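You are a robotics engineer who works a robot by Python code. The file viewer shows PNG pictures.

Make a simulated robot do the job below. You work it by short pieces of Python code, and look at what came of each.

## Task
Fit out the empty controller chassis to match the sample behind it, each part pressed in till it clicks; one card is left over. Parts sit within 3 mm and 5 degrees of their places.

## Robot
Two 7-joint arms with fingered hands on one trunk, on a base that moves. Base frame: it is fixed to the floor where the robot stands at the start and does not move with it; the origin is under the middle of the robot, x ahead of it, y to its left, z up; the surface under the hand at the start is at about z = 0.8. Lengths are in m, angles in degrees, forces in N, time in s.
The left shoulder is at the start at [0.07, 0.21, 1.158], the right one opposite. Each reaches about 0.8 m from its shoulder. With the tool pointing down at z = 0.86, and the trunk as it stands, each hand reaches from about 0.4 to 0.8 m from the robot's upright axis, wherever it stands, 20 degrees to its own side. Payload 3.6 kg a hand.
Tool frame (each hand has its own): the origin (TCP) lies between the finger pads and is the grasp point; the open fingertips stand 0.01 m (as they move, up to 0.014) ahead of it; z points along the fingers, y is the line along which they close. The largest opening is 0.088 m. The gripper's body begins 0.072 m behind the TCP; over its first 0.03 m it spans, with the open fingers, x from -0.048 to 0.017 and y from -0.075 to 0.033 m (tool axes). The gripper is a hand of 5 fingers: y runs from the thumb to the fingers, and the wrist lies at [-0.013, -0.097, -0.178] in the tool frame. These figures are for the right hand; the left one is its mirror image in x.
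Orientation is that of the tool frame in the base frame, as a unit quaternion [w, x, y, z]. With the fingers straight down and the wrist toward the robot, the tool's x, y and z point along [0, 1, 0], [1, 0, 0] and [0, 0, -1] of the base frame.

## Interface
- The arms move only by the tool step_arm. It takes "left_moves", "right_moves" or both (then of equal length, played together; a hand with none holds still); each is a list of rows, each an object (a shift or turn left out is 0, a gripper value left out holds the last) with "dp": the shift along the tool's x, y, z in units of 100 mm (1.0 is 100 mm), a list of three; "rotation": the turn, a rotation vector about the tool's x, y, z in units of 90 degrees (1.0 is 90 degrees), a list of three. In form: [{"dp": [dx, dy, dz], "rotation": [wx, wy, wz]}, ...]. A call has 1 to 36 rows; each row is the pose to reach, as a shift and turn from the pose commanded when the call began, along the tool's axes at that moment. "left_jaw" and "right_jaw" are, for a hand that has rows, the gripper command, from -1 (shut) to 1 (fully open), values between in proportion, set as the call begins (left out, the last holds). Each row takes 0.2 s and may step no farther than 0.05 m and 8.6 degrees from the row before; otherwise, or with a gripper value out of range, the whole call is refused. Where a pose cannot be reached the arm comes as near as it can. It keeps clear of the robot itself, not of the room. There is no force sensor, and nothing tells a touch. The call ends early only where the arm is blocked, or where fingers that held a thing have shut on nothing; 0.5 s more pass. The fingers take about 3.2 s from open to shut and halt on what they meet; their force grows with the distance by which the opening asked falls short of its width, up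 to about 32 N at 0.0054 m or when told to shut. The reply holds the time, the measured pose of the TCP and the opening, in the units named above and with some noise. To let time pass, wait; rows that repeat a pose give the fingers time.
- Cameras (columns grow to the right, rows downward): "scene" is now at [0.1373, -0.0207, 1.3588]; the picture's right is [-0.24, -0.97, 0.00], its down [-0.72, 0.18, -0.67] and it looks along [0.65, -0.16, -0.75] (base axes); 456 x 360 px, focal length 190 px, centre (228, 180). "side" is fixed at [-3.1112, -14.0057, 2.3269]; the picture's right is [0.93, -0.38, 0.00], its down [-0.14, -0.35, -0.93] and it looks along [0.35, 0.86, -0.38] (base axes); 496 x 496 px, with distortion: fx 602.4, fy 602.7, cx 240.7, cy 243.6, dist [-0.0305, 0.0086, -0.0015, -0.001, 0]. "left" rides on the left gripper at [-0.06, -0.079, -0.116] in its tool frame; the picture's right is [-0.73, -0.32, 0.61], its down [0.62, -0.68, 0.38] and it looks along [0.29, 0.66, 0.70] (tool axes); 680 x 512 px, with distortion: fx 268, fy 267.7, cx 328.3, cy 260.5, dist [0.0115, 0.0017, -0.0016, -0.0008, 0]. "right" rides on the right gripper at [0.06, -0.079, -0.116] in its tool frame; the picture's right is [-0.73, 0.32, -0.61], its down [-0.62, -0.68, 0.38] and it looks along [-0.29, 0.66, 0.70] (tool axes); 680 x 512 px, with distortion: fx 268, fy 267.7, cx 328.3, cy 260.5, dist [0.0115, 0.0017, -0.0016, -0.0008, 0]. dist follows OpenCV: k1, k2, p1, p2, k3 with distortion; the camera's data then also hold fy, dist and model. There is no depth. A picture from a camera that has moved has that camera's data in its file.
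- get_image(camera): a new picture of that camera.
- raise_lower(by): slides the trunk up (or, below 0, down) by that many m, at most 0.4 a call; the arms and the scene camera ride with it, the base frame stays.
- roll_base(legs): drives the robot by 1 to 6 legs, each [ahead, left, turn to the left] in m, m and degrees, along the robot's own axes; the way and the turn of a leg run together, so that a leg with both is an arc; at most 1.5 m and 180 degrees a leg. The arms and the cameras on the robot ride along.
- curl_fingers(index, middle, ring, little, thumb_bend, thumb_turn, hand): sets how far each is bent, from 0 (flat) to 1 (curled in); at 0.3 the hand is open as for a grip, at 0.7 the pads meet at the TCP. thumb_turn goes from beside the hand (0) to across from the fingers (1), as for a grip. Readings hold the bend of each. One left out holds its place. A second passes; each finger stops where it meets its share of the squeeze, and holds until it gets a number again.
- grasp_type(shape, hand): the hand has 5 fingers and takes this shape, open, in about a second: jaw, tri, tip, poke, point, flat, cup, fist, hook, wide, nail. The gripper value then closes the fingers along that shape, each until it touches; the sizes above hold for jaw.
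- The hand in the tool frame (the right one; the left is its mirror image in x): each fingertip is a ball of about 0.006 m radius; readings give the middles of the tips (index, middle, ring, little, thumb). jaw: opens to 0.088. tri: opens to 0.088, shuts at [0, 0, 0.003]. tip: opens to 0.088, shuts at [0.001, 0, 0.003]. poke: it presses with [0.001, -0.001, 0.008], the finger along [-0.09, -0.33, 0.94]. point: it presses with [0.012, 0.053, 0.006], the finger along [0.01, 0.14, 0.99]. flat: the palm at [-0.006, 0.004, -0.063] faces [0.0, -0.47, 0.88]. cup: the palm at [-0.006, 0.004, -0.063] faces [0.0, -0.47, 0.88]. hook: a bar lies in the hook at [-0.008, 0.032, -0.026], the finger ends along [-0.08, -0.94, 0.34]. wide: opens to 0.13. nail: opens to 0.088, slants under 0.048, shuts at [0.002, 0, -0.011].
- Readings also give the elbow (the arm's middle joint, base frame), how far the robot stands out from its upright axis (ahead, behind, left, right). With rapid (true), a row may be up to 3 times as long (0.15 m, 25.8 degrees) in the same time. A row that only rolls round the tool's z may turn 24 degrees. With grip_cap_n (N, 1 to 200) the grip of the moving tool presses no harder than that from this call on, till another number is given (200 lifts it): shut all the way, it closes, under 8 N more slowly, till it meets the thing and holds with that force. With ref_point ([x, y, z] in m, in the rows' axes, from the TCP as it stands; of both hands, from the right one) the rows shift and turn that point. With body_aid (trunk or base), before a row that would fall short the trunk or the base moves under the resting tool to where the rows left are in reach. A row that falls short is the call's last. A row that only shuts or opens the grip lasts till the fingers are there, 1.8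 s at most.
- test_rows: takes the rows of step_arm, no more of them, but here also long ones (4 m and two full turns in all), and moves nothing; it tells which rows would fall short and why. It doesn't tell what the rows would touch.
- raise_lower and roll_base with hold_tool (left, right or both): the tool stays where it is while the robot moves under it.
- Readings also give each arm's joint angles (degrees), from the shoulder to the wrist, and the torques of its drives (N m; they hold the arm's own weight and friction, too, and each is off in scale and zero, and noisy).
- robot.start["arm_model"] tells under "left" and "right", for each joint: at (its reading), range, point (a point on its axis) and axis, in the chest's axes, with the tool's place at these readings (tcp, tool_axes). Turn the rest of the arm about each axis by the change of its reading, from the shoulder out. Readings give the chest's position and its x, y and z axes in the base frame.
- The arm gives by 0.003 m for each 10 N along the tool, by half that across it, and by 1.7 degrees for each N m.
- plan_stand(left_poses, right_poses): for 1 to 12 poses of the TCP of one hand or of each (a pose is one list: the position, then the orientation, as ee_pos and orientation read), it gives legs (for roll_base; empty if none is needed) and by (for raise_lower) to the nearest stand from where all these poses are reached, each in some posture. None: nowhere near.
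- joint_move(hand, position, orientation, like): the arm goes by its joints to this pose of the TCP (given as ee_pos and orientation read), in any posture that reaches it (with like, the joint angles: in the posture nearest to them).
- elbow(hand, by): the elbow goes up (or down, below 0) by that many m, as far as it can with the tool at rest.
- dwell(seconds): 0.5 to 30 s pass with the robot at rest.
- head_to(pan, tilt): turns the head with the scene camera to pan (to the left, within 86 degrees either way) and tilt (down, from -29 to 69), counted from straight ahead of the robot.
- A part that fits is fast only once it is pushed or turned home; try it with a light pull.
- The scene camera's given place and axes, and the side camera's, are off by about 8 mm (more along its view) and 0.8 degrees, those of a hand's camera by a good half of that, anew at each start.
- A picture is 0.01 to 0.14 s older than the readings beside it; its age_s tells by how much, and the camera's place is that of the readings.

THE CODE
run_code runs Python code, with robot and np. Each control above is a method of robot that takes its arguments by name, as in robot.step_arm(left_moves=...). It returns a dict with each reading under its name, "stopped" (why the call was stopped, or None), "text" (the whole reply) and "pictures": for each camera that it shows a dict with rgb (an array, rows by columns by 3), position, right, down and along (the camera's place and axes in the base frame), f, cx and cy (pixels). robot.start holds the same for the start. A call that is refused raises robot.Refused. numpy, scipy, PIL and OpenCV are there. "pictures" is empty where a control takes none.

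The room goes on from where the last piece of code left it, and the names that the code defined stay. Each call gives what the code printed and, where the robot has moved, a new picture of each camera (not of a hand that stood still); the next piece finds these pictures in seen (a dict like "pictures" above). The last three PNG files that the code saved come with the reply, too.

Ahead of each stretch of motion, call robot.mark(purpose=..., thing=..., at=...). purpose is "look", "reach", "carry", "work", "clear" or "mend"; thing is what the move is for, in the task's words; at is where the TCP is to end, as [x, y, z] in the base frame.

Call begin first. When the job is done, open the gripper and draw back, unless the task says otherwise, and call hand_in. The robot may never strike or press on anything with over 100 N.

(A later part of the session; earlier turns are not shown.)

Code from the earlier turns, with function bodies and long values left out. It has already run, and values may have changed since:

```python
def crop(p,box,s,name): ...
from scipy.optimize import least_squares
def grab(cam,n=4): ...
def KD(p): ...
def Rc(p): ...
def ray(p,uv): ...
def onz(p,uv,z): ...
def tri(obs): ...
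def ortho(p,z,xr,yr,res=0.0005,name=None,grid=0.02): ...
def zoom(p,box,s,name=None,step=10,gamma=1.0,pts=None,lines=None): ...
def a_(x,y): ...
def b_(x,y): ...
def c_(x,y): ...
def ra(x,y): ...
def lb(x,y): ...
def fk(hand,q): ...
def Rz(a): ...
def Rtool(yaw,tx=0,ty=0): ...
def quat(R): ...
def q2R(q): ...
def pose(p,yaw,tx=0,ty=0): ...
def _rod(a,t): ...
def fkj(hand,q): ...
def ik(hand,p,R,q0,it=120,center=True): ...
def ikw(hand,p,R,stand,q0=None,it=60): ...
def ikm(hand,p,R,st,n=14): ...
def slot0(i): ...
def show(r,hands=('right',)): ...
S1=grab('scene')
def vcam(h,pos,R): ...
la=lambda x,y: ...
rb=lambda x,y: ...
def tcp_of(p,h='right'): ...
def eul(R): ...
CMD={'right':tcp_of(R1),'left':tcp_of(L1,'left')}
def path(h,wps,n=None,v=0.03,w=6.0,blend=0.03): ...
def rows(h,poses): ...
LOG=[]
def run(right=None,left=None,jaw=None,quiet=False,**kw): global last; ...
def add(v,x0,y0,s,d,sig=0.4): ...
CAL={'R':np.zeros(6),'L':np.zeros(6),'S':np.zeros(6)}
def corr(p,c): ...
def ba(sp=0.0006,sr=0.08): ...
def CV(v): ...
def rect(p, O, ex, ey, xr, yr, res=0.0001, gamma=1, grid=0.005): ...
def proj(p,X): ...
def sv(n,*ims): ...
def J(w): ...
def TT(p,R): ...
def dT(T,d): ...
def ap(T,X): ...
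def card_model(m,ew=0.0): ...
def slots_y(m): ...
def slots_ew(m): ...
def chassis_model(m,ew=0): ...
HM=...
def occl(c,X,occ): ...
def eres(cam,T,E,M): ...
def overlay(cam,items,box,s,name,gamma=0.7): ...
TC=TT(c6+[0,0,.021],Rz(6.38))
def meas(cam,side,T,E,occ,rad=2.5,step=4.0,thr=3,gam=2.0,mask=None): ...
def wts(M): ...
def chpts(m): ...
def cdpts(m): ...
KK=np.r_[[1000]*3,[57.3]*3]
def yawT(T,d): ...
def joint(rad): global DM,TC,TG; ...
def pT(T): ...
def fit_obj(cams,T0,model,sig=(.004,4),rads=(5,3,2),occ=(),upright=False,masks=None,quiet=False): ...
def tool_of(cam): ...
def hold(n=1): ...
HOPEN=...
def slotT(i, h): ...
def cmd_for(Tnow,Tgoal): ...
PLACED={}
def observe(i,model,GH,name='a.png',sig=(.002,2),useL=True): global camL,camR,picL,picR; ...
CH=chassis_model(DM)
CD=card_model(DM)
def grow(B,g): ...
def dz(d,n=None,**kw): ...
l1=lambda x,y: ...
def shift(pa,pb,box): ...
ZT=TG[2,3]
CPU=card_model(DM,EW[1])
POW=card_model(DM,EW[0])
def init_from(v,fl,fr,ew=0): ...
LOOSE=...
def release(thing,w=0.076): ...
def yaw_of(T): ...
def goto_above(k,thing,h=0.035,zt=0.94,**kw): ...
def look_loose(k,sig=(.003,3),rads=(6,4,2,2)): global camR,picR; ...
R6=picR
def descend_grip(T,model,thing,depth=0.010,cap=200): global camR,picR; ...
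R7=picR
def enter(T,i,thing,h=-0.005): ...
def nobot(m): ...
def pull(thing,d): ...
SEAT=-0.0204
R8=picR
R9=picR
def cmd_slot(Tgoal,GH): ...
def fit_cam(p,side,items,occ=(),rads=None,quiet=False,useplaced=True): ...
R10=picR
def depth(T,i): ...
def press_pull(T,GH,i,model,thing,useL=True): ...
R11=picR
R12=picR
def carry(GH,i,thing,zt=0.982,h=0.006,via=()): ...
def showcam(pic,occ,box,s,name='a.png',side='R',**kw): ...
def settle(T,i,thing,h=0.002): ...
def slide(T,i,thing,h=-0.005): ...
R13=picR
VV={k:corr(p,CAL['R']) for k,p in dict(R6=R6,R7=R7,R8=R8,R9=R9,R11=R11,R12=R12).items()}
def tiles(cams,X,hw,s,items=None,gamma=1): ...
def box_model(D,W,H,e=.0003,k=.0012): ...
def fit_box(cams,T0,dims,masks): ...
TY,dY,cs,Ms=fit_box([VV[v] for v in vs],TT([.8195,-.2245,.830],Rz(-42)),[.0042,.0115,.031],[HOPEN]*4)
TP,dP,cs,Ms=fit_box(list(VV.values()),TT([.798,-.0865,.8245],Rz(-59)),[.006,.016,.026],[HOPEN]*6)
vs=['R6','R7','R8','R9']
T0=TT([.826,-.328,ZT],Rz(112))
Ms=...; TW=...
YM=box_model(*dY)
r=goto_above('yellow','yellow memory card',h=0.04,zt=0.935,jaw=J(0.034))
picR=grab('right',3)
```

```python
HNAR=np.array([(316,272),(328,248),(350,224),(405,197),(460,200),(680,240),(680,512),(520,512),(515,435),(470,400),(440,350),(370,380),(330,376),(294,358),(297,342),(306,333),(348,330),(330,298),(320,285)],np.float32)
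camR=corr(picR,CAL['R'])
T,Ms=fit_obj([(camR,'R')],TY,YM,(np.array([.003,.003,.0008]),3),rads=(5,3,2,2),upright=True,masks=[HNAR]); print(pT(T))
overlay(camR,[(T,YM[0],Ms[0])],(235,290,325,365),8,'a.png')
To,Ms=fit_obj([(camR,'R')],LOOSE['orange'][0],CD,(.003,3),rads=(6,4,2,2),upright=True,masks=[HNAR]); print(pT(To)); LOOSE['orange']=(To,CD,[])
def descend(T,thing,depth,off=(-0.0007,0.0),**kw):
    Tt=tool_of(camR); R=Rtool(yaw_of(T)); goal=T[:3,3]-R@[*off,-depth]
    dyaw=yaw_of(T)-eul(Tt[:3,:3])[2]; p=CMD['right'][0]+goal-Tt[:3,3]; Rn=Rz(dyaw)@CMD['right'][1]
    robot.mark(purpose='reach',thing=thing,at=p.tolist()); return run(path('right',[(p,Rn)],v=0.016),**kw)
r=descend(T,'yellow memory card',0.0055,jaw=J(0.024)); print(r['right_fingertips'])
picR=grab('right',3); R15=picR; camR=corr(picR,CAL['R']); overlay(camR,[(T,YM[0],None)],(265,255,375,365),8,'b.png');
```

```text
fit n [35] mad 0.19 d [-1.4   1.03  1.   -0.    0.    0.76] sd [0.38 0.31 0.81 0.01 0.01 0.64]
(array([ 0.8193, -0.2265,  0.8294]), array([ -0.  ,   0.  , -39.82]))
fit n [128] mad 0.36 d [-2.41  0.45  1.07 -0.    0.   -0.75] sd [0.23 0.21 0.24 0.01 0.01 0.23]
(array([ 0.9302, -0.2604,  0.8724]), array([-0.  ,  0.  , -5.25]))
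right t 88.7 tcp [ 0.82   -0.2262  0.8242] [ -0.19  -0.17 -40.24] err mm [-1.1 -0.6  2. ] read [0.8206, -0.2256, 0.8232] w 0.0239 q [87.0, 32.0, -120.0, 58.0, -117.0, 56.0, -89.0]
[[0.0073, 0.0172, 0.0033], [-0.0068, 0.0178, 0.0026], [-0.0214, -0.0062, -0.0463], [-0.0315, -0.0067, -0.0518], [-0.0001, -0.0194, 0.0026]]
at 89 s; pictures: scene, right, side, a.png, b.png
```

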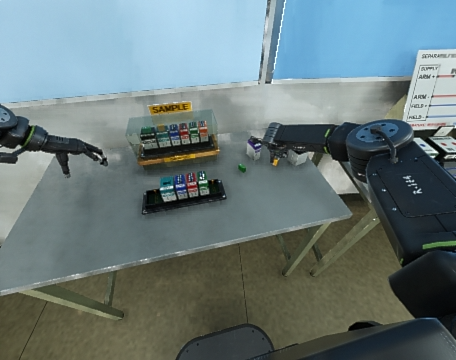

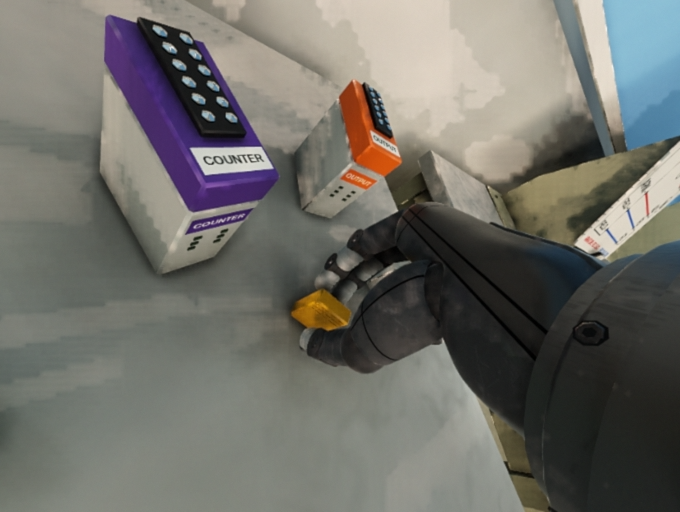

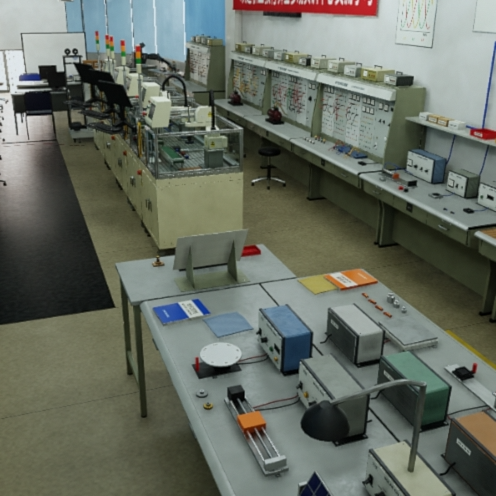

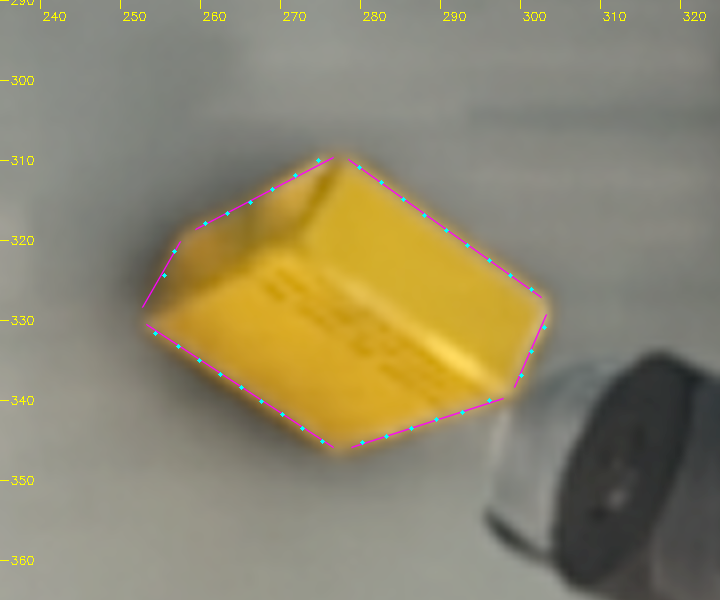

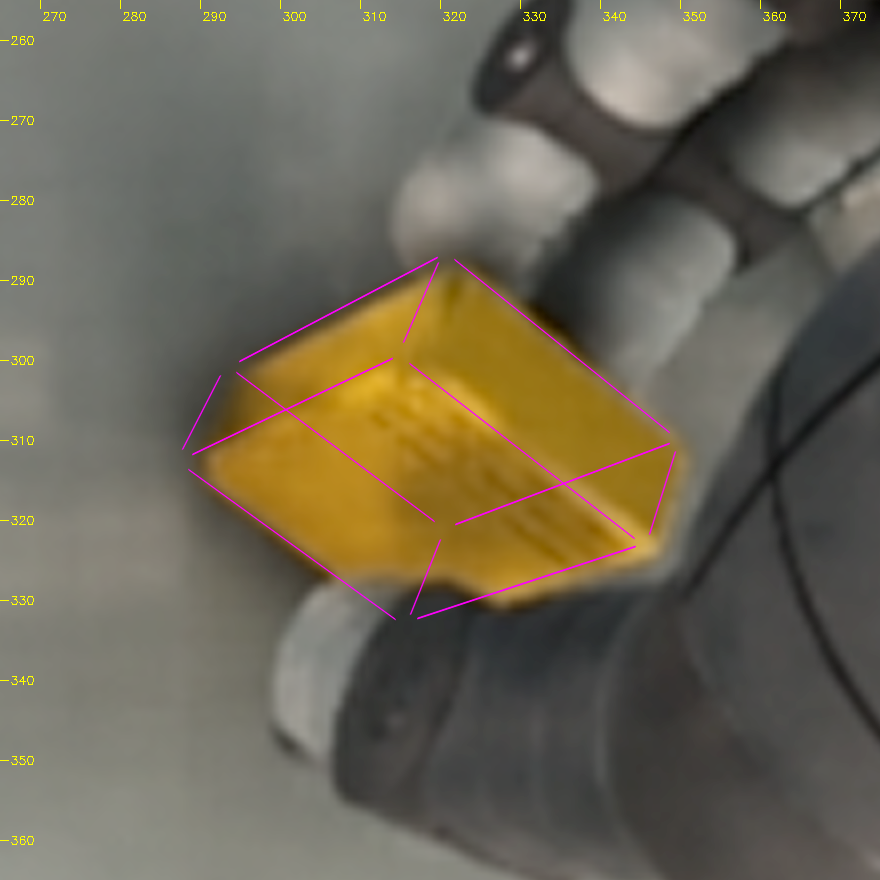

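```python
HN2=np.array([(322,262),(328,248),(350,224),(405,197),(460,200),(680,240),(680,512),(520,512),(515,435),(470,400),(440,350),(370,380),(330,376),(296,348),(301,326),(318,324),(326,328),(327,334),(350,328),(356,310),(350,290)],np.float32)
T,Ms=fit_obj([(camR,'R')],T,YM,(np.array([.002,.002,.001]),1),rads=(4,3,2),upright=True,masks=[HN2]); print(pT(np.linalg.inv(tool_of(camR))@T))
robot.mark(purpose='reach',thing='yellow memory card',at=CMD['right'][0].tolist())
r=run(hold(),jaw=-1,grip_cap_n=22); print(r['right_fingertips'])
picR=grab('right',3); R16=picR; camR=corr(picR,CAL['R']); overlay(camR,[(T,YM[0],None)],(265,255,375,365),8,'b.png');
```

```text
fit n [35] mad 0.29 d [ 0.07 -1.28  0.1   0.   -0.   -0.45] sd [0.33 0.25 0.53 0.01 0.01 0.76]
(array([-0.002 , -0.0002, -0.0052]), array([-179.81,   -0.17,   90.03]))
right t 90.4 tcp [ 0.8199 -0.226   0.824 ] [ -0.18  -0.18 -40.24] err mm [-1.2 -0.5  1.8] read [0.8205, -0.2255, 0.8231] w 0.0058 q [87.0, 32.0, -120.0, 58.0, -117.0, 56.0, -88.0]
[[0.0012, 0.0076, 0.0025], [-0.0078, 0.0058, 0.0013], [-0.0211, -0.006, -0.0513], [-0.03, -0.007, -0.0557], [0.0005, -0.0093, 0.0014]]
at 90 s; pictures: scene, right, side, b.png
```

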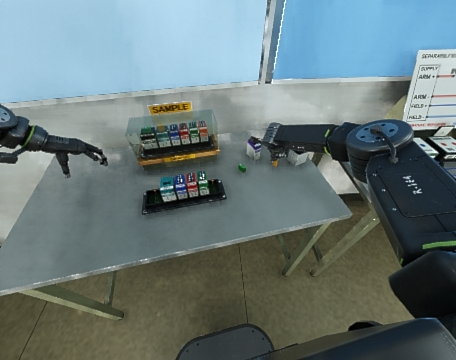

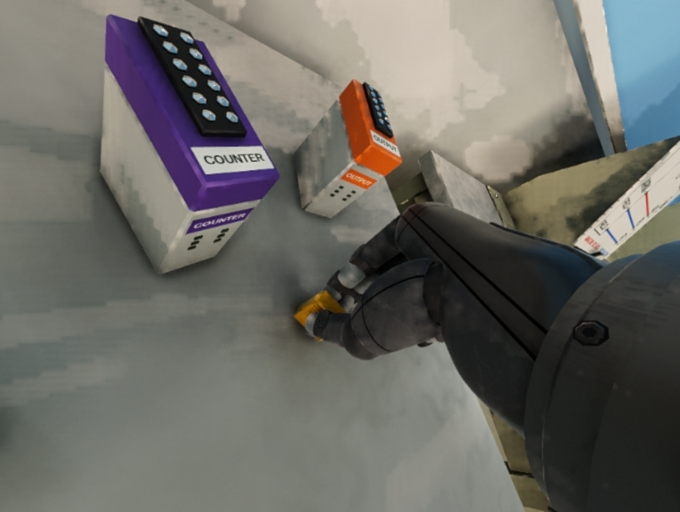

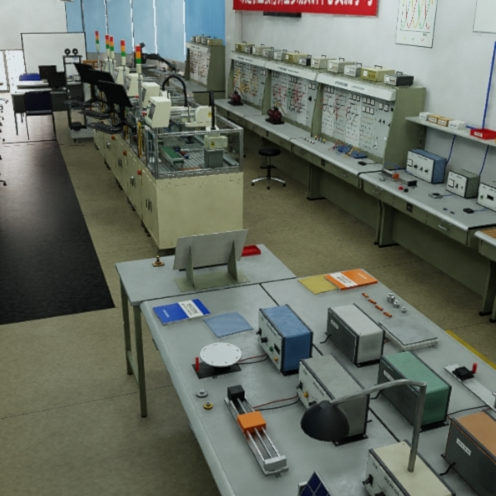

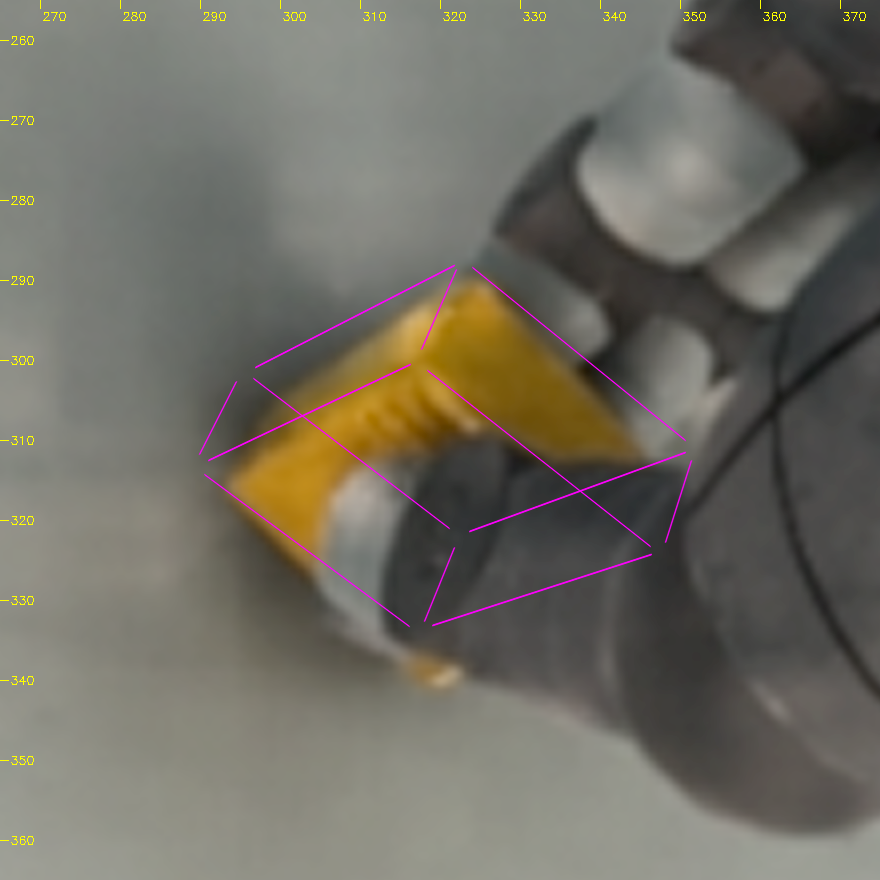

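```python
HY=np.array([(302,326),(305,313),(312,309),(328,307),(330,310),(350,310),(400,260),(680,240),(680,512),(440,400),(330,345),(324,336),(314,336),(308,340)],np.float32)
def fit_pts(obs,T0,sig=(.003,8)):
    S=np.r_[np.ones(3)*sig[0],np.ones(3)*np.radians(sig[1])]
    f=lambda x:np.concatenate([(proj(c,ap(dT(T0,x),P))[0]-uv)/.5 for c,P,uv in obs]+[x/S])
    so=least_squares(f,np.zeros(6),x_scale=S); print('pts res',(so.fun[:-6]*.5).round(1),(so.x*KK).round(2)); return dT(T0,so.x)
D_,W_,H_=dY; z8=lambda x,y:np.array([265+x/8,255+y/8])
T1=fit_pts([(camR,(D_,W_,0),z8(474,277)),(camR,(-D_,W_,0),z8(417,362)),(camR,(-D_,W_,-H_),z8(222,485)),(camR,(-D_,-W_,-H_),z8(436,690))],T)
T2,Ms=fit_obj([(camR,'R')],T1,YM,(.001,3),rads=(2,1.5),masks=[HY]); print(pT(T2),pT(np.linalg.inv(tool_of(camR))@T2))
overlay(camR,[(T2,YM[0],None),(T2,YM[0],Ms[0])],(265,255,375,365),8,'b.png');
```

```text
pts res [ 0.6 -0.3 -0.4  0.2 -0.1  0.3 -0.  -0.2] [ -0.39  -2.01  -1.84  -5.53  -0.87 -10.35]
fit n [24] mad 0.23 d [ 0.1   0.78 -0.29 -0.32  0.01  0.06] sd [0.66 0.29 0.79 0.76 0.69 1.72]
(array([ 0.8176, -0.2284,  0.8273]), array([ -5.75,  -1.35, -50.5 ])) (array([-0.0033, -0.0002, -0.0032]), array([174.4 ,   1.14, 100.27]))
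at 90 s; pictures: b.png
```

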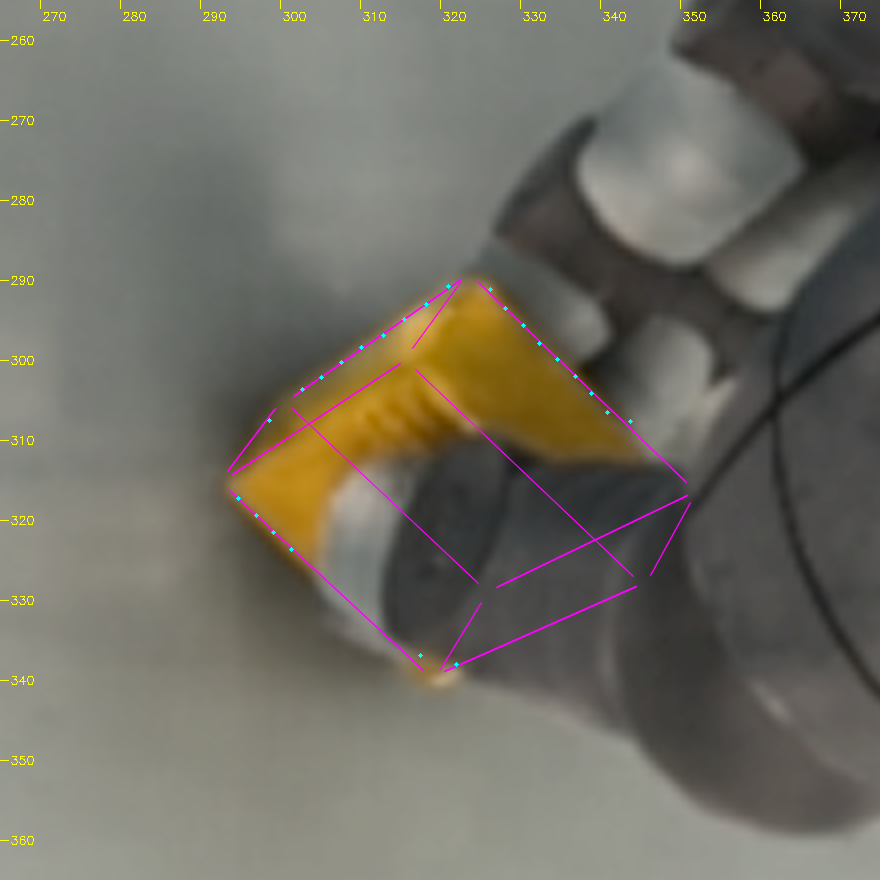

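```python
T1=fit_pts([(camR,(D_,W_,0),z8(474,277)),(camR,(-D_,W_,0),z8(417,362)),(camR,(-D_,W_,-H_),z8(222,485)),(camR,(-D_,-W_,-H_),z8(440,692))],T,(np.array([.003,.003,.0003]),np.array([2,2,15])))
GH=np.linalg.inv(tool_of(camR))@T1; print(pT(T1),pT(GH))
TCPU=slotT(2,-0.0201)@TT([.0004,-.0005,0],np.eye(3))
def sockT(Th,h,H): return Th@TT([0,0,h+H],np.eye(3))
OFFC=np.array([-0.002,0.0005,0.0014])
p,R=cmd_slot(sockT(TCPU,.008,H_),GH); p0,Q=CMD['right']; print(p,eul(R))
robot.mark(purpose='carry',thing='yellow memory card',at=p.tolist())
r=run(path('right',[(p0+[0,0,.085],Q),([.76,-.12,.945],Rtool(-22)),([p[0],p[1],.945],R),(p,R)],v=0.026,blend=0.02)); print(r['right_fingertips'])
picR=grab('right',4); picL=grab('left',4)
sv('a.png',zoom(picR,(235,250,375,390),6,gamma=.8),zoom(picL,(340,70,440,175),8,gamma=.8))
```

```text
pts res [ 0.8 -0.5 -0.2  0.4 -0.3  0.4 -0.2 -0.3] [-1.55 -1.27 -0.04 -5.38 -1.15 -9.79]
(array([ 0.8165, -0.2275,  0.8294]), array([ -5.26,  -1.6 , -49.99])) (array([-0.0033, -0.0016, -0.0054]), array([174.89,   1.39,  99.76]))
[0.68461573 0.18717001 0.91581769] [ 5.26957214  0.49885352 16.29670561]
right t 97.1 tcp [0.682  0.1888 0.9166] [ 5.27  0.51 16.23] err mm [-2.6  1.7  0.8] read [0.682, 0.1892, 0.9159] w 0.0036 q [96.0, 6.0, -110.0, 80.0, -118.0, 55.0, -99.0]
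[[0.0061, 0.0088, 0.0047], [-0.007, 0.0046, 0.0014], [-0.0208, -0.0045, -0.0551], [-0.0312, -0.0055, -0.0588], [0.0042, -0.0084, 0.002]]
at 97 s; pictures: scene, right, side, a.png
```

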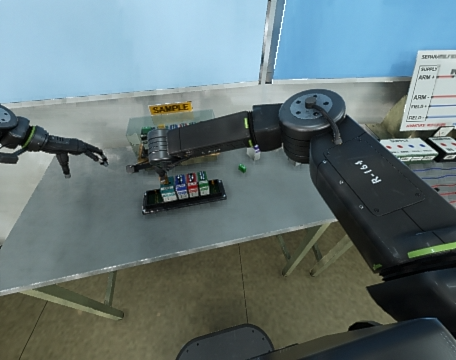

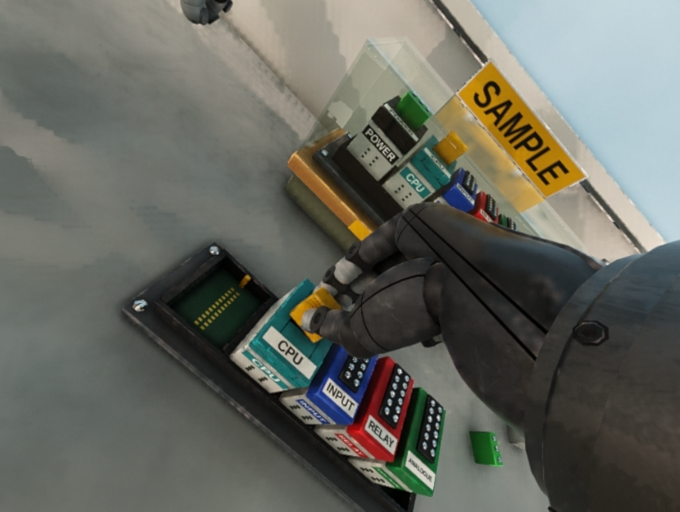

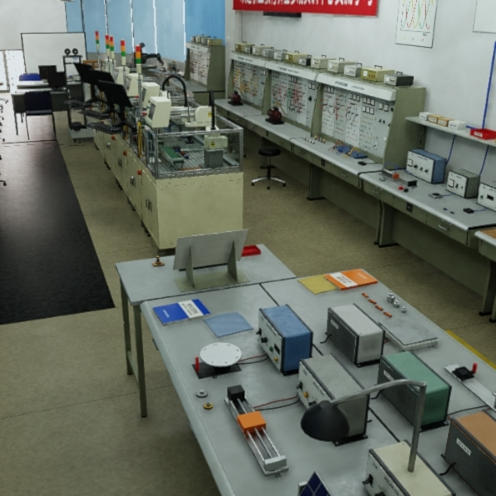

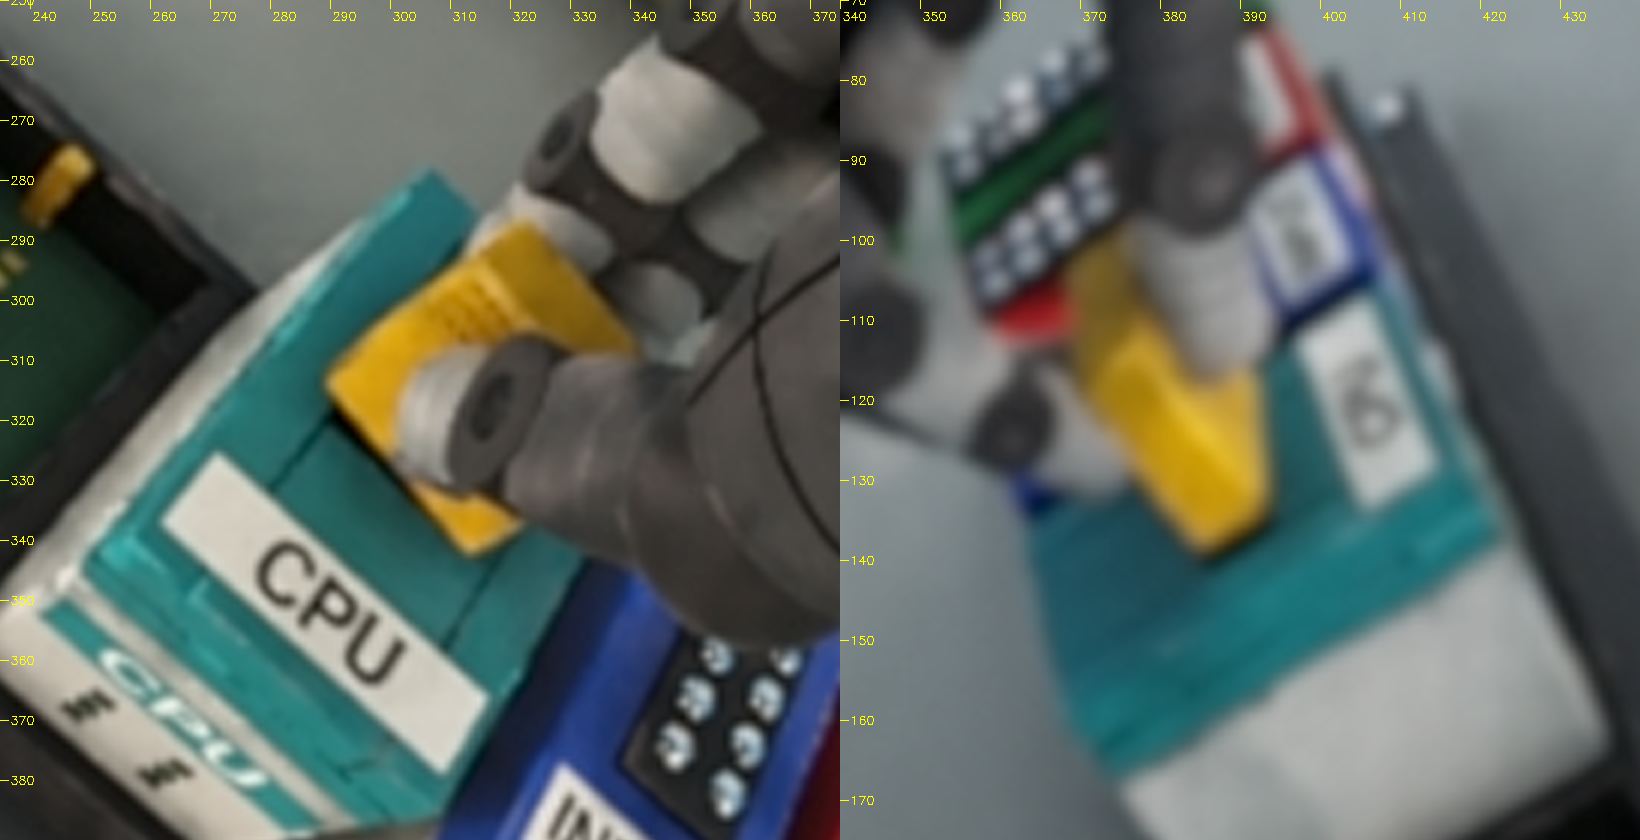

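```python
def host_cams(key,Th,hm,Tpart,pm,maskR):
    global camR,camL
    out=[]
    for pic,side,mask in ((picR,'R',maskR),(picL,'L',HM['L'])):
        cam,_,x=fit_cam(pic,side,[(TC,CH)]+list(PLACED.values()),[(Tpart,pm[1])])
        oc=[(TC,CH[1])]+[(t,m[1]) for k,(t,m) in PLACED.items() if k!=key]+[(Tpart,grow(pm[1],.004)),(TT(*tcp_of(picR)),[((-.016,-.022,-.04),(.014,.022,.012))])]
        Tf,Ms=fit_obj([(cam,side)],Th,hm,(.0007,.12),rads=(2.5,1.5),occ=oc,masks=[mask])
        M=Th@np.linalg.inv(Tf); c=dict(cam); c['position']=ap(M,cam['position']); c['right'],c['down'],c['along']=(M[:3,:3]@Rc(cam)).T; out.append((c,Ms[0]))
    camR,camL=out[0][0],out[1][0]; return out[0][1],out[1][1]
def rep2(T,Th,H,n=''):
    X=np.linalg.inv(Th)@T; print(n,'bottom rel socket mm',(ap(X,[0,0,-H])*1000).round(2),'top',(X[:3,3]*1000).round(2),'rot',pT(X)[1])
def sock_edges(d,w): return {'a':((-d,-w,0),(-d,w,0)),'b':((d,-w,0),(d,w,0)),'c':((-d,w,0),(d,w,0)),'d':((-d,-w,0),(d,-w,0))}
T0=TT(*tcp_of(picR))@GH
MhR,MhL=host_cams('cpu',TCPU,nobot(CPU),T0,YM,HNAR)
zr=lambda x,y:np.array([235+x/6,250+y/6]); zl=lambda x,y:np.array([340+(x-840)/8,70+y/8])
T1=fit_pts([(camR,(D_,W_,0),zr(524,218)),(camR,(-D_,W_,0),zr(482,263)),(camR,(-D_,W_,-H_),zr(320,385)),(camR,(-D_,-W_,-H_),zr(470,559)),
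 (camL,(D_,W_,-H_),zl(1203,560)),(camL,(-D_,W_,-H_),zl(1273,517)),(camL,(D_,W_,0),zl(1080,385)),(camL,(-D_,W_,0),zl(1150,338)),(camL,(D_,-W_,0),zl(1063,262)),(camL,(-D_,-W_,0),zl(1120,222))],T0)
rep2(T1,TCPU,H_)
HY=np.array([(298,322),(300,310),(308,305),(326,302),(329,306),(350,305),(400,260),(680,240),(680,512),(440,400),(330,345),(318,335),(305,333),(300,329)],np.float32)
HYL=np.array([(340,108),(369,112),(372,122),(378,130),(374,136),(340,136),(340,60),(400,60),(396,116),(386,120),(379,110),(375,96),(374,70),(341,70)],np.float32)
T,Ms=fit_obj([(camR,'R'),(camL,'L')],T1,YM,(.001,3),rads=(2,1.5),masks=[HY,HYL]); rep2(T,TCPU,H_); GH=np.linalg.inv(tool_of(camR))@T; print(pT(GH))
SK=sock_edges(.0051,.0123)
sv('a.png',overlay(camR,[(T,YM[0],Ms[0]),(TCPU,CPU[0],MhR),(TCPU,SK,None)],(235,250,375,390),6,None),overlay(camL,[(T,YM[0],Ms[1]),(TCPU,CPU[0],MhL),(TCPU,SK,None)],(340,70,440,175),8,None))
```

```text
cam R score 77 of 116 d [ 0.34  0.16 -1.14  0.01 -0.02  0.16]
fit n [113] mad 0.34 d [ 0.05 -0.43  0.38  0.06  0.04 -0.26] sd [0.2  0.11 0.51 0.16 0.12 0.16]
cam L score 42 of 70 d [-0.81  1.06  0.46 -0.01 -0.03  0.04]
fit n [43] mad 0.32 d [ 1.25  0.34 -0.22 -0.    0.02  0.01] sd [0.23 0.69 0.58 0.12 0.12 0.12]
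pts res [ 0.9 -0.6 -0.9  1.   0.  -0.3  0.3 -0.7  0.4 -1.2 -0.3 -1.2 -0.3  0.8 -0.8  0.5  0.5  1.1  1.4 -0.2] [-0.33  2.7  -0.26 -0.39  4.95 -6.77]
 bottom rel socket mm [-3.35  3.88  7.21] top [-0.78  3.92 36.8 ] rot [-0.69  4.93 -6.87]
fit n [17, 15] mad 0.27 d [ 0.29  0.09 -0.26 -0.5   0.85 -2.44] sd [0.46 0.71 0.44 1.6  0.57 1.39]
 bottom rel socket mm [-3.55  3.73  6.98] top [-0.5   3.97 36.52] rot [-1.41  5.74 -9.34]
(array([-0.0012, -0.0004, -0.0041]), array([173.7 ,  -3.54, 109.66]))
at 97 s; pictures: a.png
```

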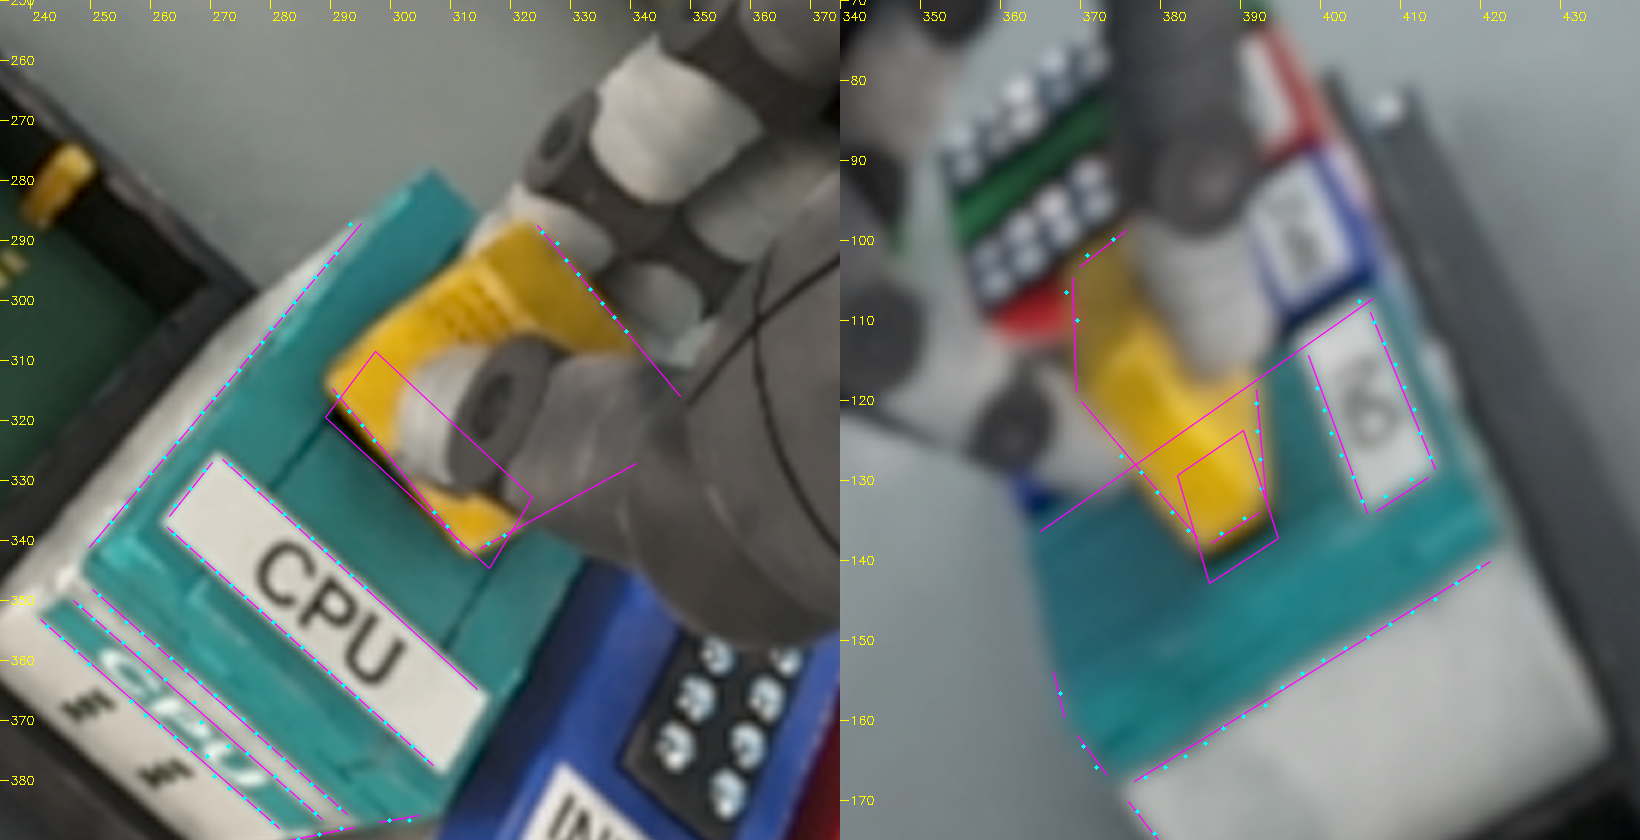

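```python
def sil(m): return ({k:(a,b,[tuple(100*np.array(v)) for v in vis],nv) for k,(a,b,vis,nv) in m[0].items()},m[1])
YM=sil(box_model(*dY))
T,Ms=fit_obj([(camR,'R'),(camL,'L')],T,YM,(.001,3),rads=(2,1.5),masks=[HY,HYL]); rep2(T,TCPU,H_); GH=np.linalg.inv(tool_of(camR))@T
def obs_small(key,Th,hm,pm,H,GH,mR,mL,SK,sig=(.001,3),rads=(3,2,1.5),new=True):
    global picR,picL
    if new: picR=grab('right',4); picL=grab('left',4)
    T0=TT(*tcp_of(picR))@GH; MhR,MhL=host_cams(key,Th,nobot(hm),T0,pm,HNAR); T0=tool_of(camR)@GH
    oc=[(Th,[((-.029,-.021,-.02),(.029,.021,0.0005))])]
    T,Ms=fit_obj([(camR,'R'),(camL,'L')],T0,pm,sig,rads=rads,masks=[mR,mL(T0)],occ=oc); rep2(T,Th,H); G=np.linalg.inv(tool_of(camR))@T
    print('GH',pT(G),'tool-cmd',((tool_of(camR)[:3,3]-CMD['right'][0])*1000).round(2))
    u=proj(camL,ap(T,[0,0,-.015]))[0].astype(int)
    sv('a.png',overlay(camR,[(T,pm[0],Ms[0]),(Th,SK,None)],(260,265,365,370),8,None),overlay(camL,[(T,pm[0],Ms[1]),(Th,SK,None)],(u[0]-35,u[1]-42,u[0]+35,u[1]+42),10,None))
    return T,G
uY=proj(camL,T[:3,3])[0]
mLY=lambda T0:(HYL+(proj(camL,T0[:3,3])[0]-uY)).astype(np.float32)
p,R=cmd_for(T,sockT(TCPU,.003,H_)); print(p,eul(R))
robot.mark(purpose='carry',thing='yellow memory card',at=p.tolist())
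r=run(path('right',[(p,R)],n=3)); print(r['right_fingertips'])
T,GH=obs_small('cpu',TCPU,CPU,YM,H_,GH,HY,mLY,SK)
```

```text
fit n [30, 16] mad 0.37 d [-0.1   0.43  0.09 -0.02 -0.04  0.4 ] sd [0.42 0.27 0.38 0.8  0.53 0.99]
 bottom rel socket mm [-3.54  4.16  7.06] top [-0.52  4.42 36.6 ] rot [-1.4   5.7  -8.94]
[0.6861985  0.18356317 0.91227227] [ 4.7568537  -5.34846838 25.19140959]
right t 98.3 tcp [0.6837 0.1849 0.9125] [ 4.59 -5.26 25.33] err mm [-2.5  1.4  0.3] read [0.6823, 0.1843, 0.9124] w 0.0026 q [95.0, 10.0, -112.0, 85.0, -126.0, 48.0, -101.0]
[[0.0091, 0.0066, 0.0041], [-0.0077, 0.0073, 0.0025], [-0.0208, -0.0045, -0.0551], [-0.0312, -0.0055, -0.0588], [-0.0023, -0.0096, 0.0015]]
cam R score 63 of 93 d [ 0.8  -0.01 -1.98  0.05 -0.    0.06]
fit n [137] mad 0.38 d [-0.61  0.17  2.04  0.44 -0.01 -0.17] sd [0.23 0.08 0.43 0.25 0.11 0.21]
cam L score 44 of 72 d [-0.64  1.11  0.77 -0.01 -0.03  0.06]
fit n [43] mad 0.36 d [ 1.16  0.53 -0.48 -0.    0.02  0.01] sd [0.26 1.06 0.9  0.12 0.12 0.12]
fit n [18, 7] mad 0.5 d [ 0.04 -1.16  0.46 -0.95 -2.17  0.09] sd [0.57 0.18 0.61 0.78 0.96 1.37]
 bottom rel socket mm [ 2.07 -2.4   2.58] top [ 0.96 -1.6  32.25] rot [-1.56 -2.13  0.31]
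GH (array([-0.0018, -0.0007, -0.0048]), array([172.77,  -1.39, 108.91])) tool-cmd [-2.86  0.94  0.  ]
at 98 s; pictures: scene, right, side, a.png
```

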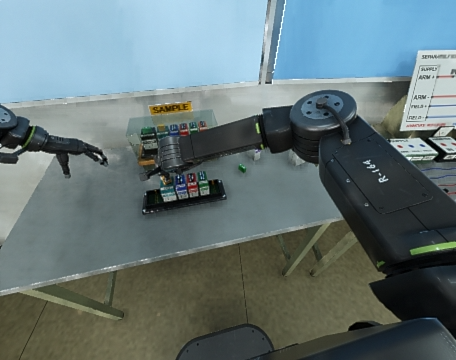

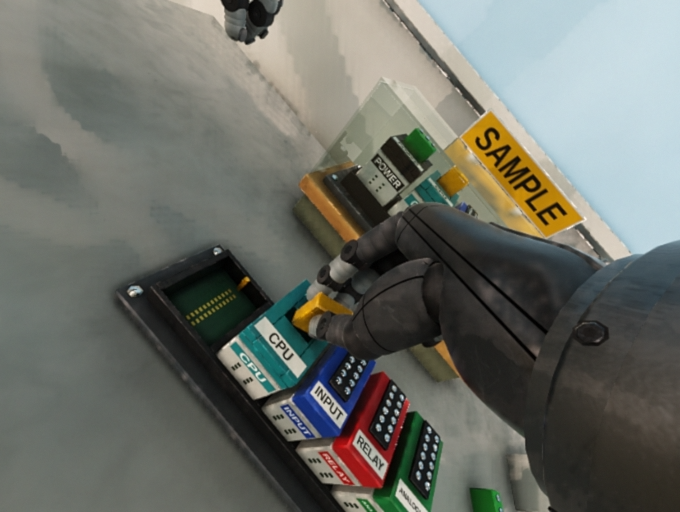

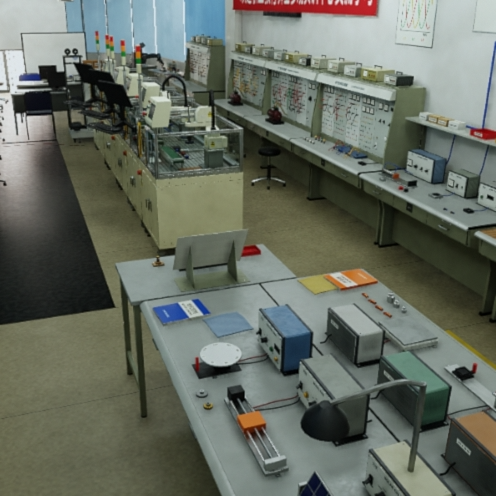

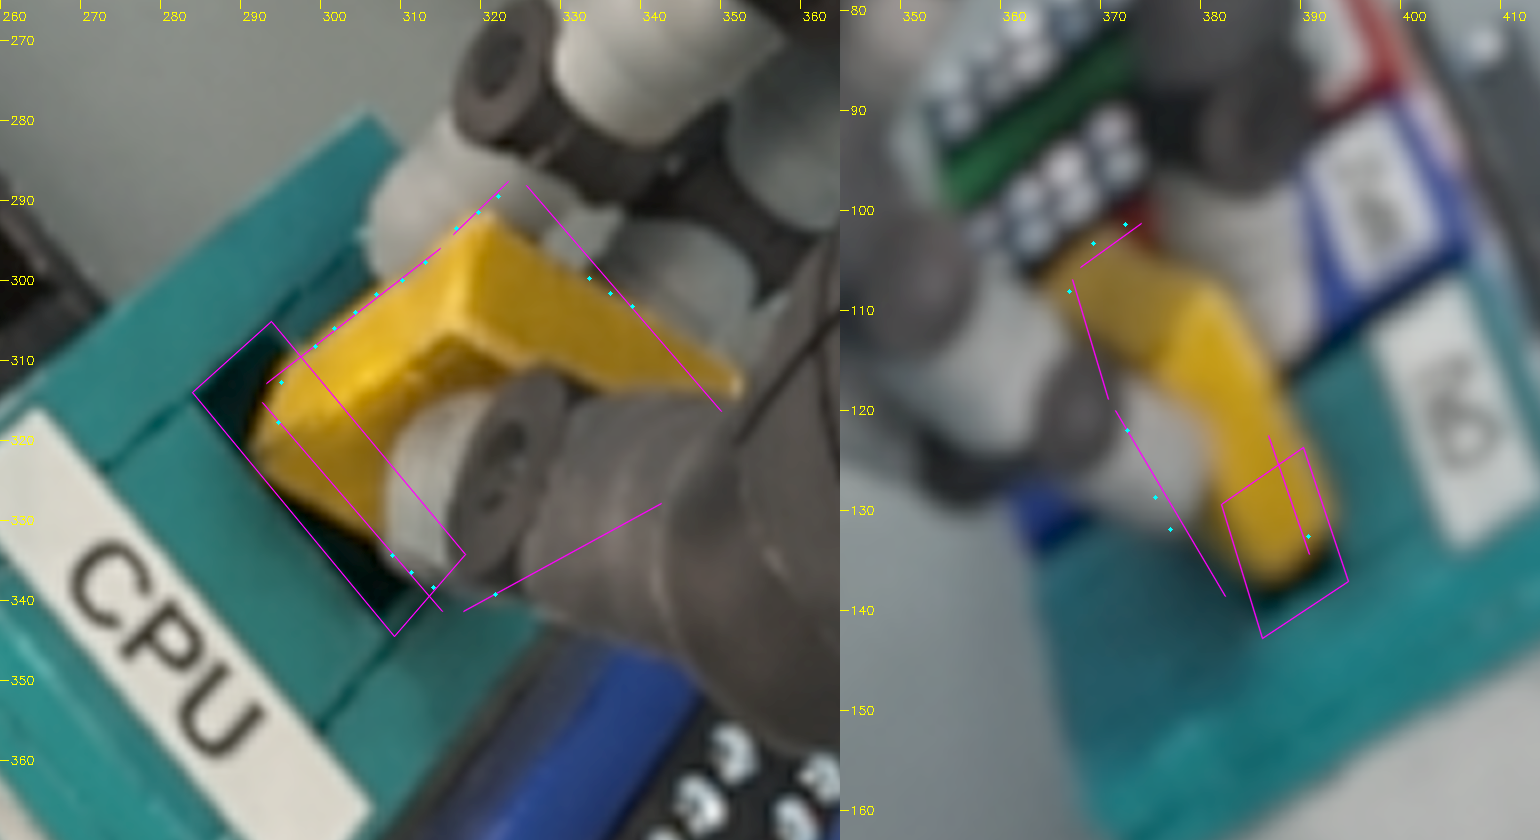

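```python
a=grab('right',2); b=grab('right',2)
print(np.abs(a['rgb'][285:335,290:350].astype(float)-picR['rgb'][285:335,290:350]).mean(),np.abs(a['rgb'][285:335,290:350].astype(float)-b['rgb'][285:335,290:350]).mean())
zr=lambda x,y:np.array([260+x/8,265+y/8]); u=proj(camL,ap(T,[0,0,-.015]))[0].astype(int); zl=lambda x,y:np.array([u[0]-35+(x-840)/10,u[1]-42+y/10])
T1=fit_pts([(camR,(D_,W_,0),zr(482,205)),(camR,(-D_,W_,0),zr(455,325)),(camR,(-D_,W_,-H_),zr(243,462)),(camR,(D_,-W_,0),zr(750,378)),(camR,(D_,W_,-H_),zr(272,367)),
 (camL,(D_,W_,-H_),zl(1275,592)),(camL,(-D_,W_,-H_),zl(1342,525)),(camL,(D_,W_,0),zl(1160,360)),(camL,(-D_,W_,0),zl(1222,280)),(camL,(D_,-W_,0),zl(1035,282)),(camL,(-D_,-W_,0),zl(1105,215))],T,(.004,20))
rep2(T1,TCPU,H_)
HY=np.array([(305,328),(308,316),(316,311),(328,308),(338,311),(350,312),(400,260),(680,240),(680,512),(440,400),(330,345),(318,342),(307,337)],np.float32)
HYL=np.array([(340,108),(364,110),(370,114),(378,118),(383,124),(381,134),(340,136),(340,60),(400,60),(396,116),(391,116),(385,105),(375,99),(374,70),(341,70)],np.float32)
T,Ms=fit_obj([(camR,'R'),(camL,'L')],T1,YM,(.001,3),rads=(2,1.5),masks=[HY,HYL]); rep2(T,TCPU,H_); GH=np.linalg.inv(tool_of(camR))@T; print(pT(GH)); uY=proj(camL,T[:3,3])[0]
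sv('a.png',overlay(camR,[(T,YM[0],Ms[0]),(TCPU,SK,None)],(260,265,365,370),8,None),overlay(camL,[(T,YM[0],Ms[1]),(TCPU,SK,None)],(u[0]-35,u[1]-42,u[0]+35,u[1]+42),10,None))
for l in LOG[-4:]: print(l[3]['time_s'],l[3]['right_bend'],l[3]['right_width'])
```

```text
1.2643333333333333 2.969888888888889
pts res [ 0.4  0.7 -0.9 -0.3 -0.1  0.1 -0.1 -0.1  1.4 -0.9  0.2 -1.2  0.4 -1.3 -0.6 -0.   0.6  0.4  0.5  1.2  0.4  0.7] [-0.86 -1.38  0.65  0.99 -0.55 22.41]
 bottom rel socket mm [ 1.36 -3.21  3.23] top [ 0.08 -2.97 32.9 ] rot [-1.4  -2.1  22.74]
fit n [27, 16] mad 0.46 d [ 0.74  0.36 -0.25 -1.4   1.35  0.89] sd [0.23 0.25 0.31 0.72 0.75 1.25]
 bottom rel socket mm [ 1.56 -3.53  3.  ] top [ 0.63 -2.35 32.67] rot [-2.81 -0.73 23.58]
(array([-0.0024, -0.0012, -0.0053]), array([173.35,  -4.74,  85.81]))
88.7 [0.6, 0.59, 0.95, 0.96, 0.59, 1.0] 0.0239
90.4 [0.68, 0.7, 0.99, 1.0, 0.67, 1.0] 0.0058
97.1 [0.67, 0.71, 1.0, 1.0, 0.67, 1.0] 0.0036
98.3 [0.68, 0.68, 1.0, 1.0, 0.67, 1.0] 0.0026
at 98 s; pictures: a.png
```

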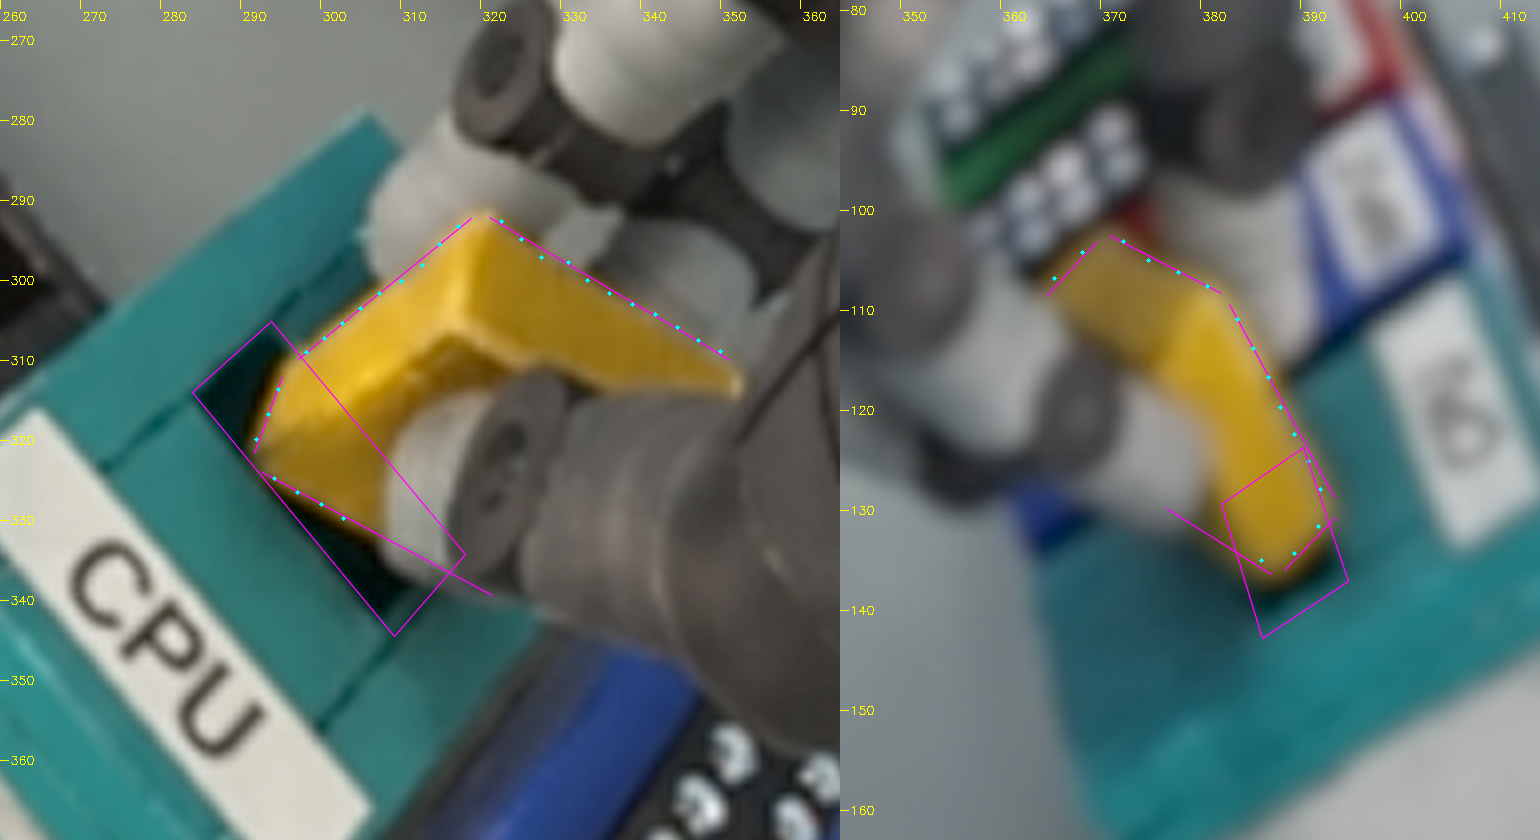

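```python
p,R=cmd_for(T,sockT(TCPU,.003,H_)); print(p,eul(R))
robot.mark(purpose='carry',thing='yellow memory card',at=p.tolist())
r=run(path('right',[(p,R)],n=5),grip_cap_n=8); print(r['right_fingertips'],r['right_bend'])
T,GH=obs_small('cpu',TCPU,CPU,YM,H_,GH,HY,mLY,SK)
```

```text
[0.68585009 0.1846197  0.912283  ] [ 7.50707765 -4.38309983  1.39629556]
right t 100.0 tcp [0.6839 0.1847 0.9135] [ 7.15 -4.21  1.45] err mm [-2.   0.1  1.2] read [0.6825, 0.1848, 0.9123] w 0.0046 q [94.0, 5.0, -109.0, 83.0, -128.0, 65.0, -79.0]
[[0.0077, 0.0071, 0.0033], [-0.0068, 0.0069, 0.0034], [-0.0208, -0.0045, -0.0551], [-0.0312, -0.0055, -0.0588], [0.0003, -0.011, 0.0036]] [0.68, 0.69, 1.0, 1.0, 0.67, 1.0]
cam R score 96 of 128 d [ 0.02 -0.19 -0.4  -0.07  0.1   0.15]
fit n [136] mad 0.31 d [-0.22 -0.04  1.11  0.03 -0.02 -0.19] sd [0.13 0.09 0.32 0.11 0.09 0.13]
cam L score 45 of 69 d [-0.62  0.93  0.78 -0.02 -0.03  0.06]
fit n [43] mad 0.35 d [ 1.08  0.43 -0.2  -0.01  0.02  0.02] sd [0.24 0.74 0.6  0.12 0.12 0.12]
fit n [29, 14] mad 0.45 d [-0.84  1.03 -0.56  2.32 -2.1  -4.3 ] sd [0.5  0.34 0.57 0.74 0.62 1.23]
 bottom rel socket mm [0.35 0.37 2.81] top [-0.8  -0.86 32.46] rot [ 2.55 -2.02 -4.62]
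GH (array([-0.0015, -0.0021, -0.0047]), array([175.43,  -2.23,  89.9 ])) tool-cmd [-1.98  0.13  0.47]
at 100 s; pictures: scene, right, side, a.png
```

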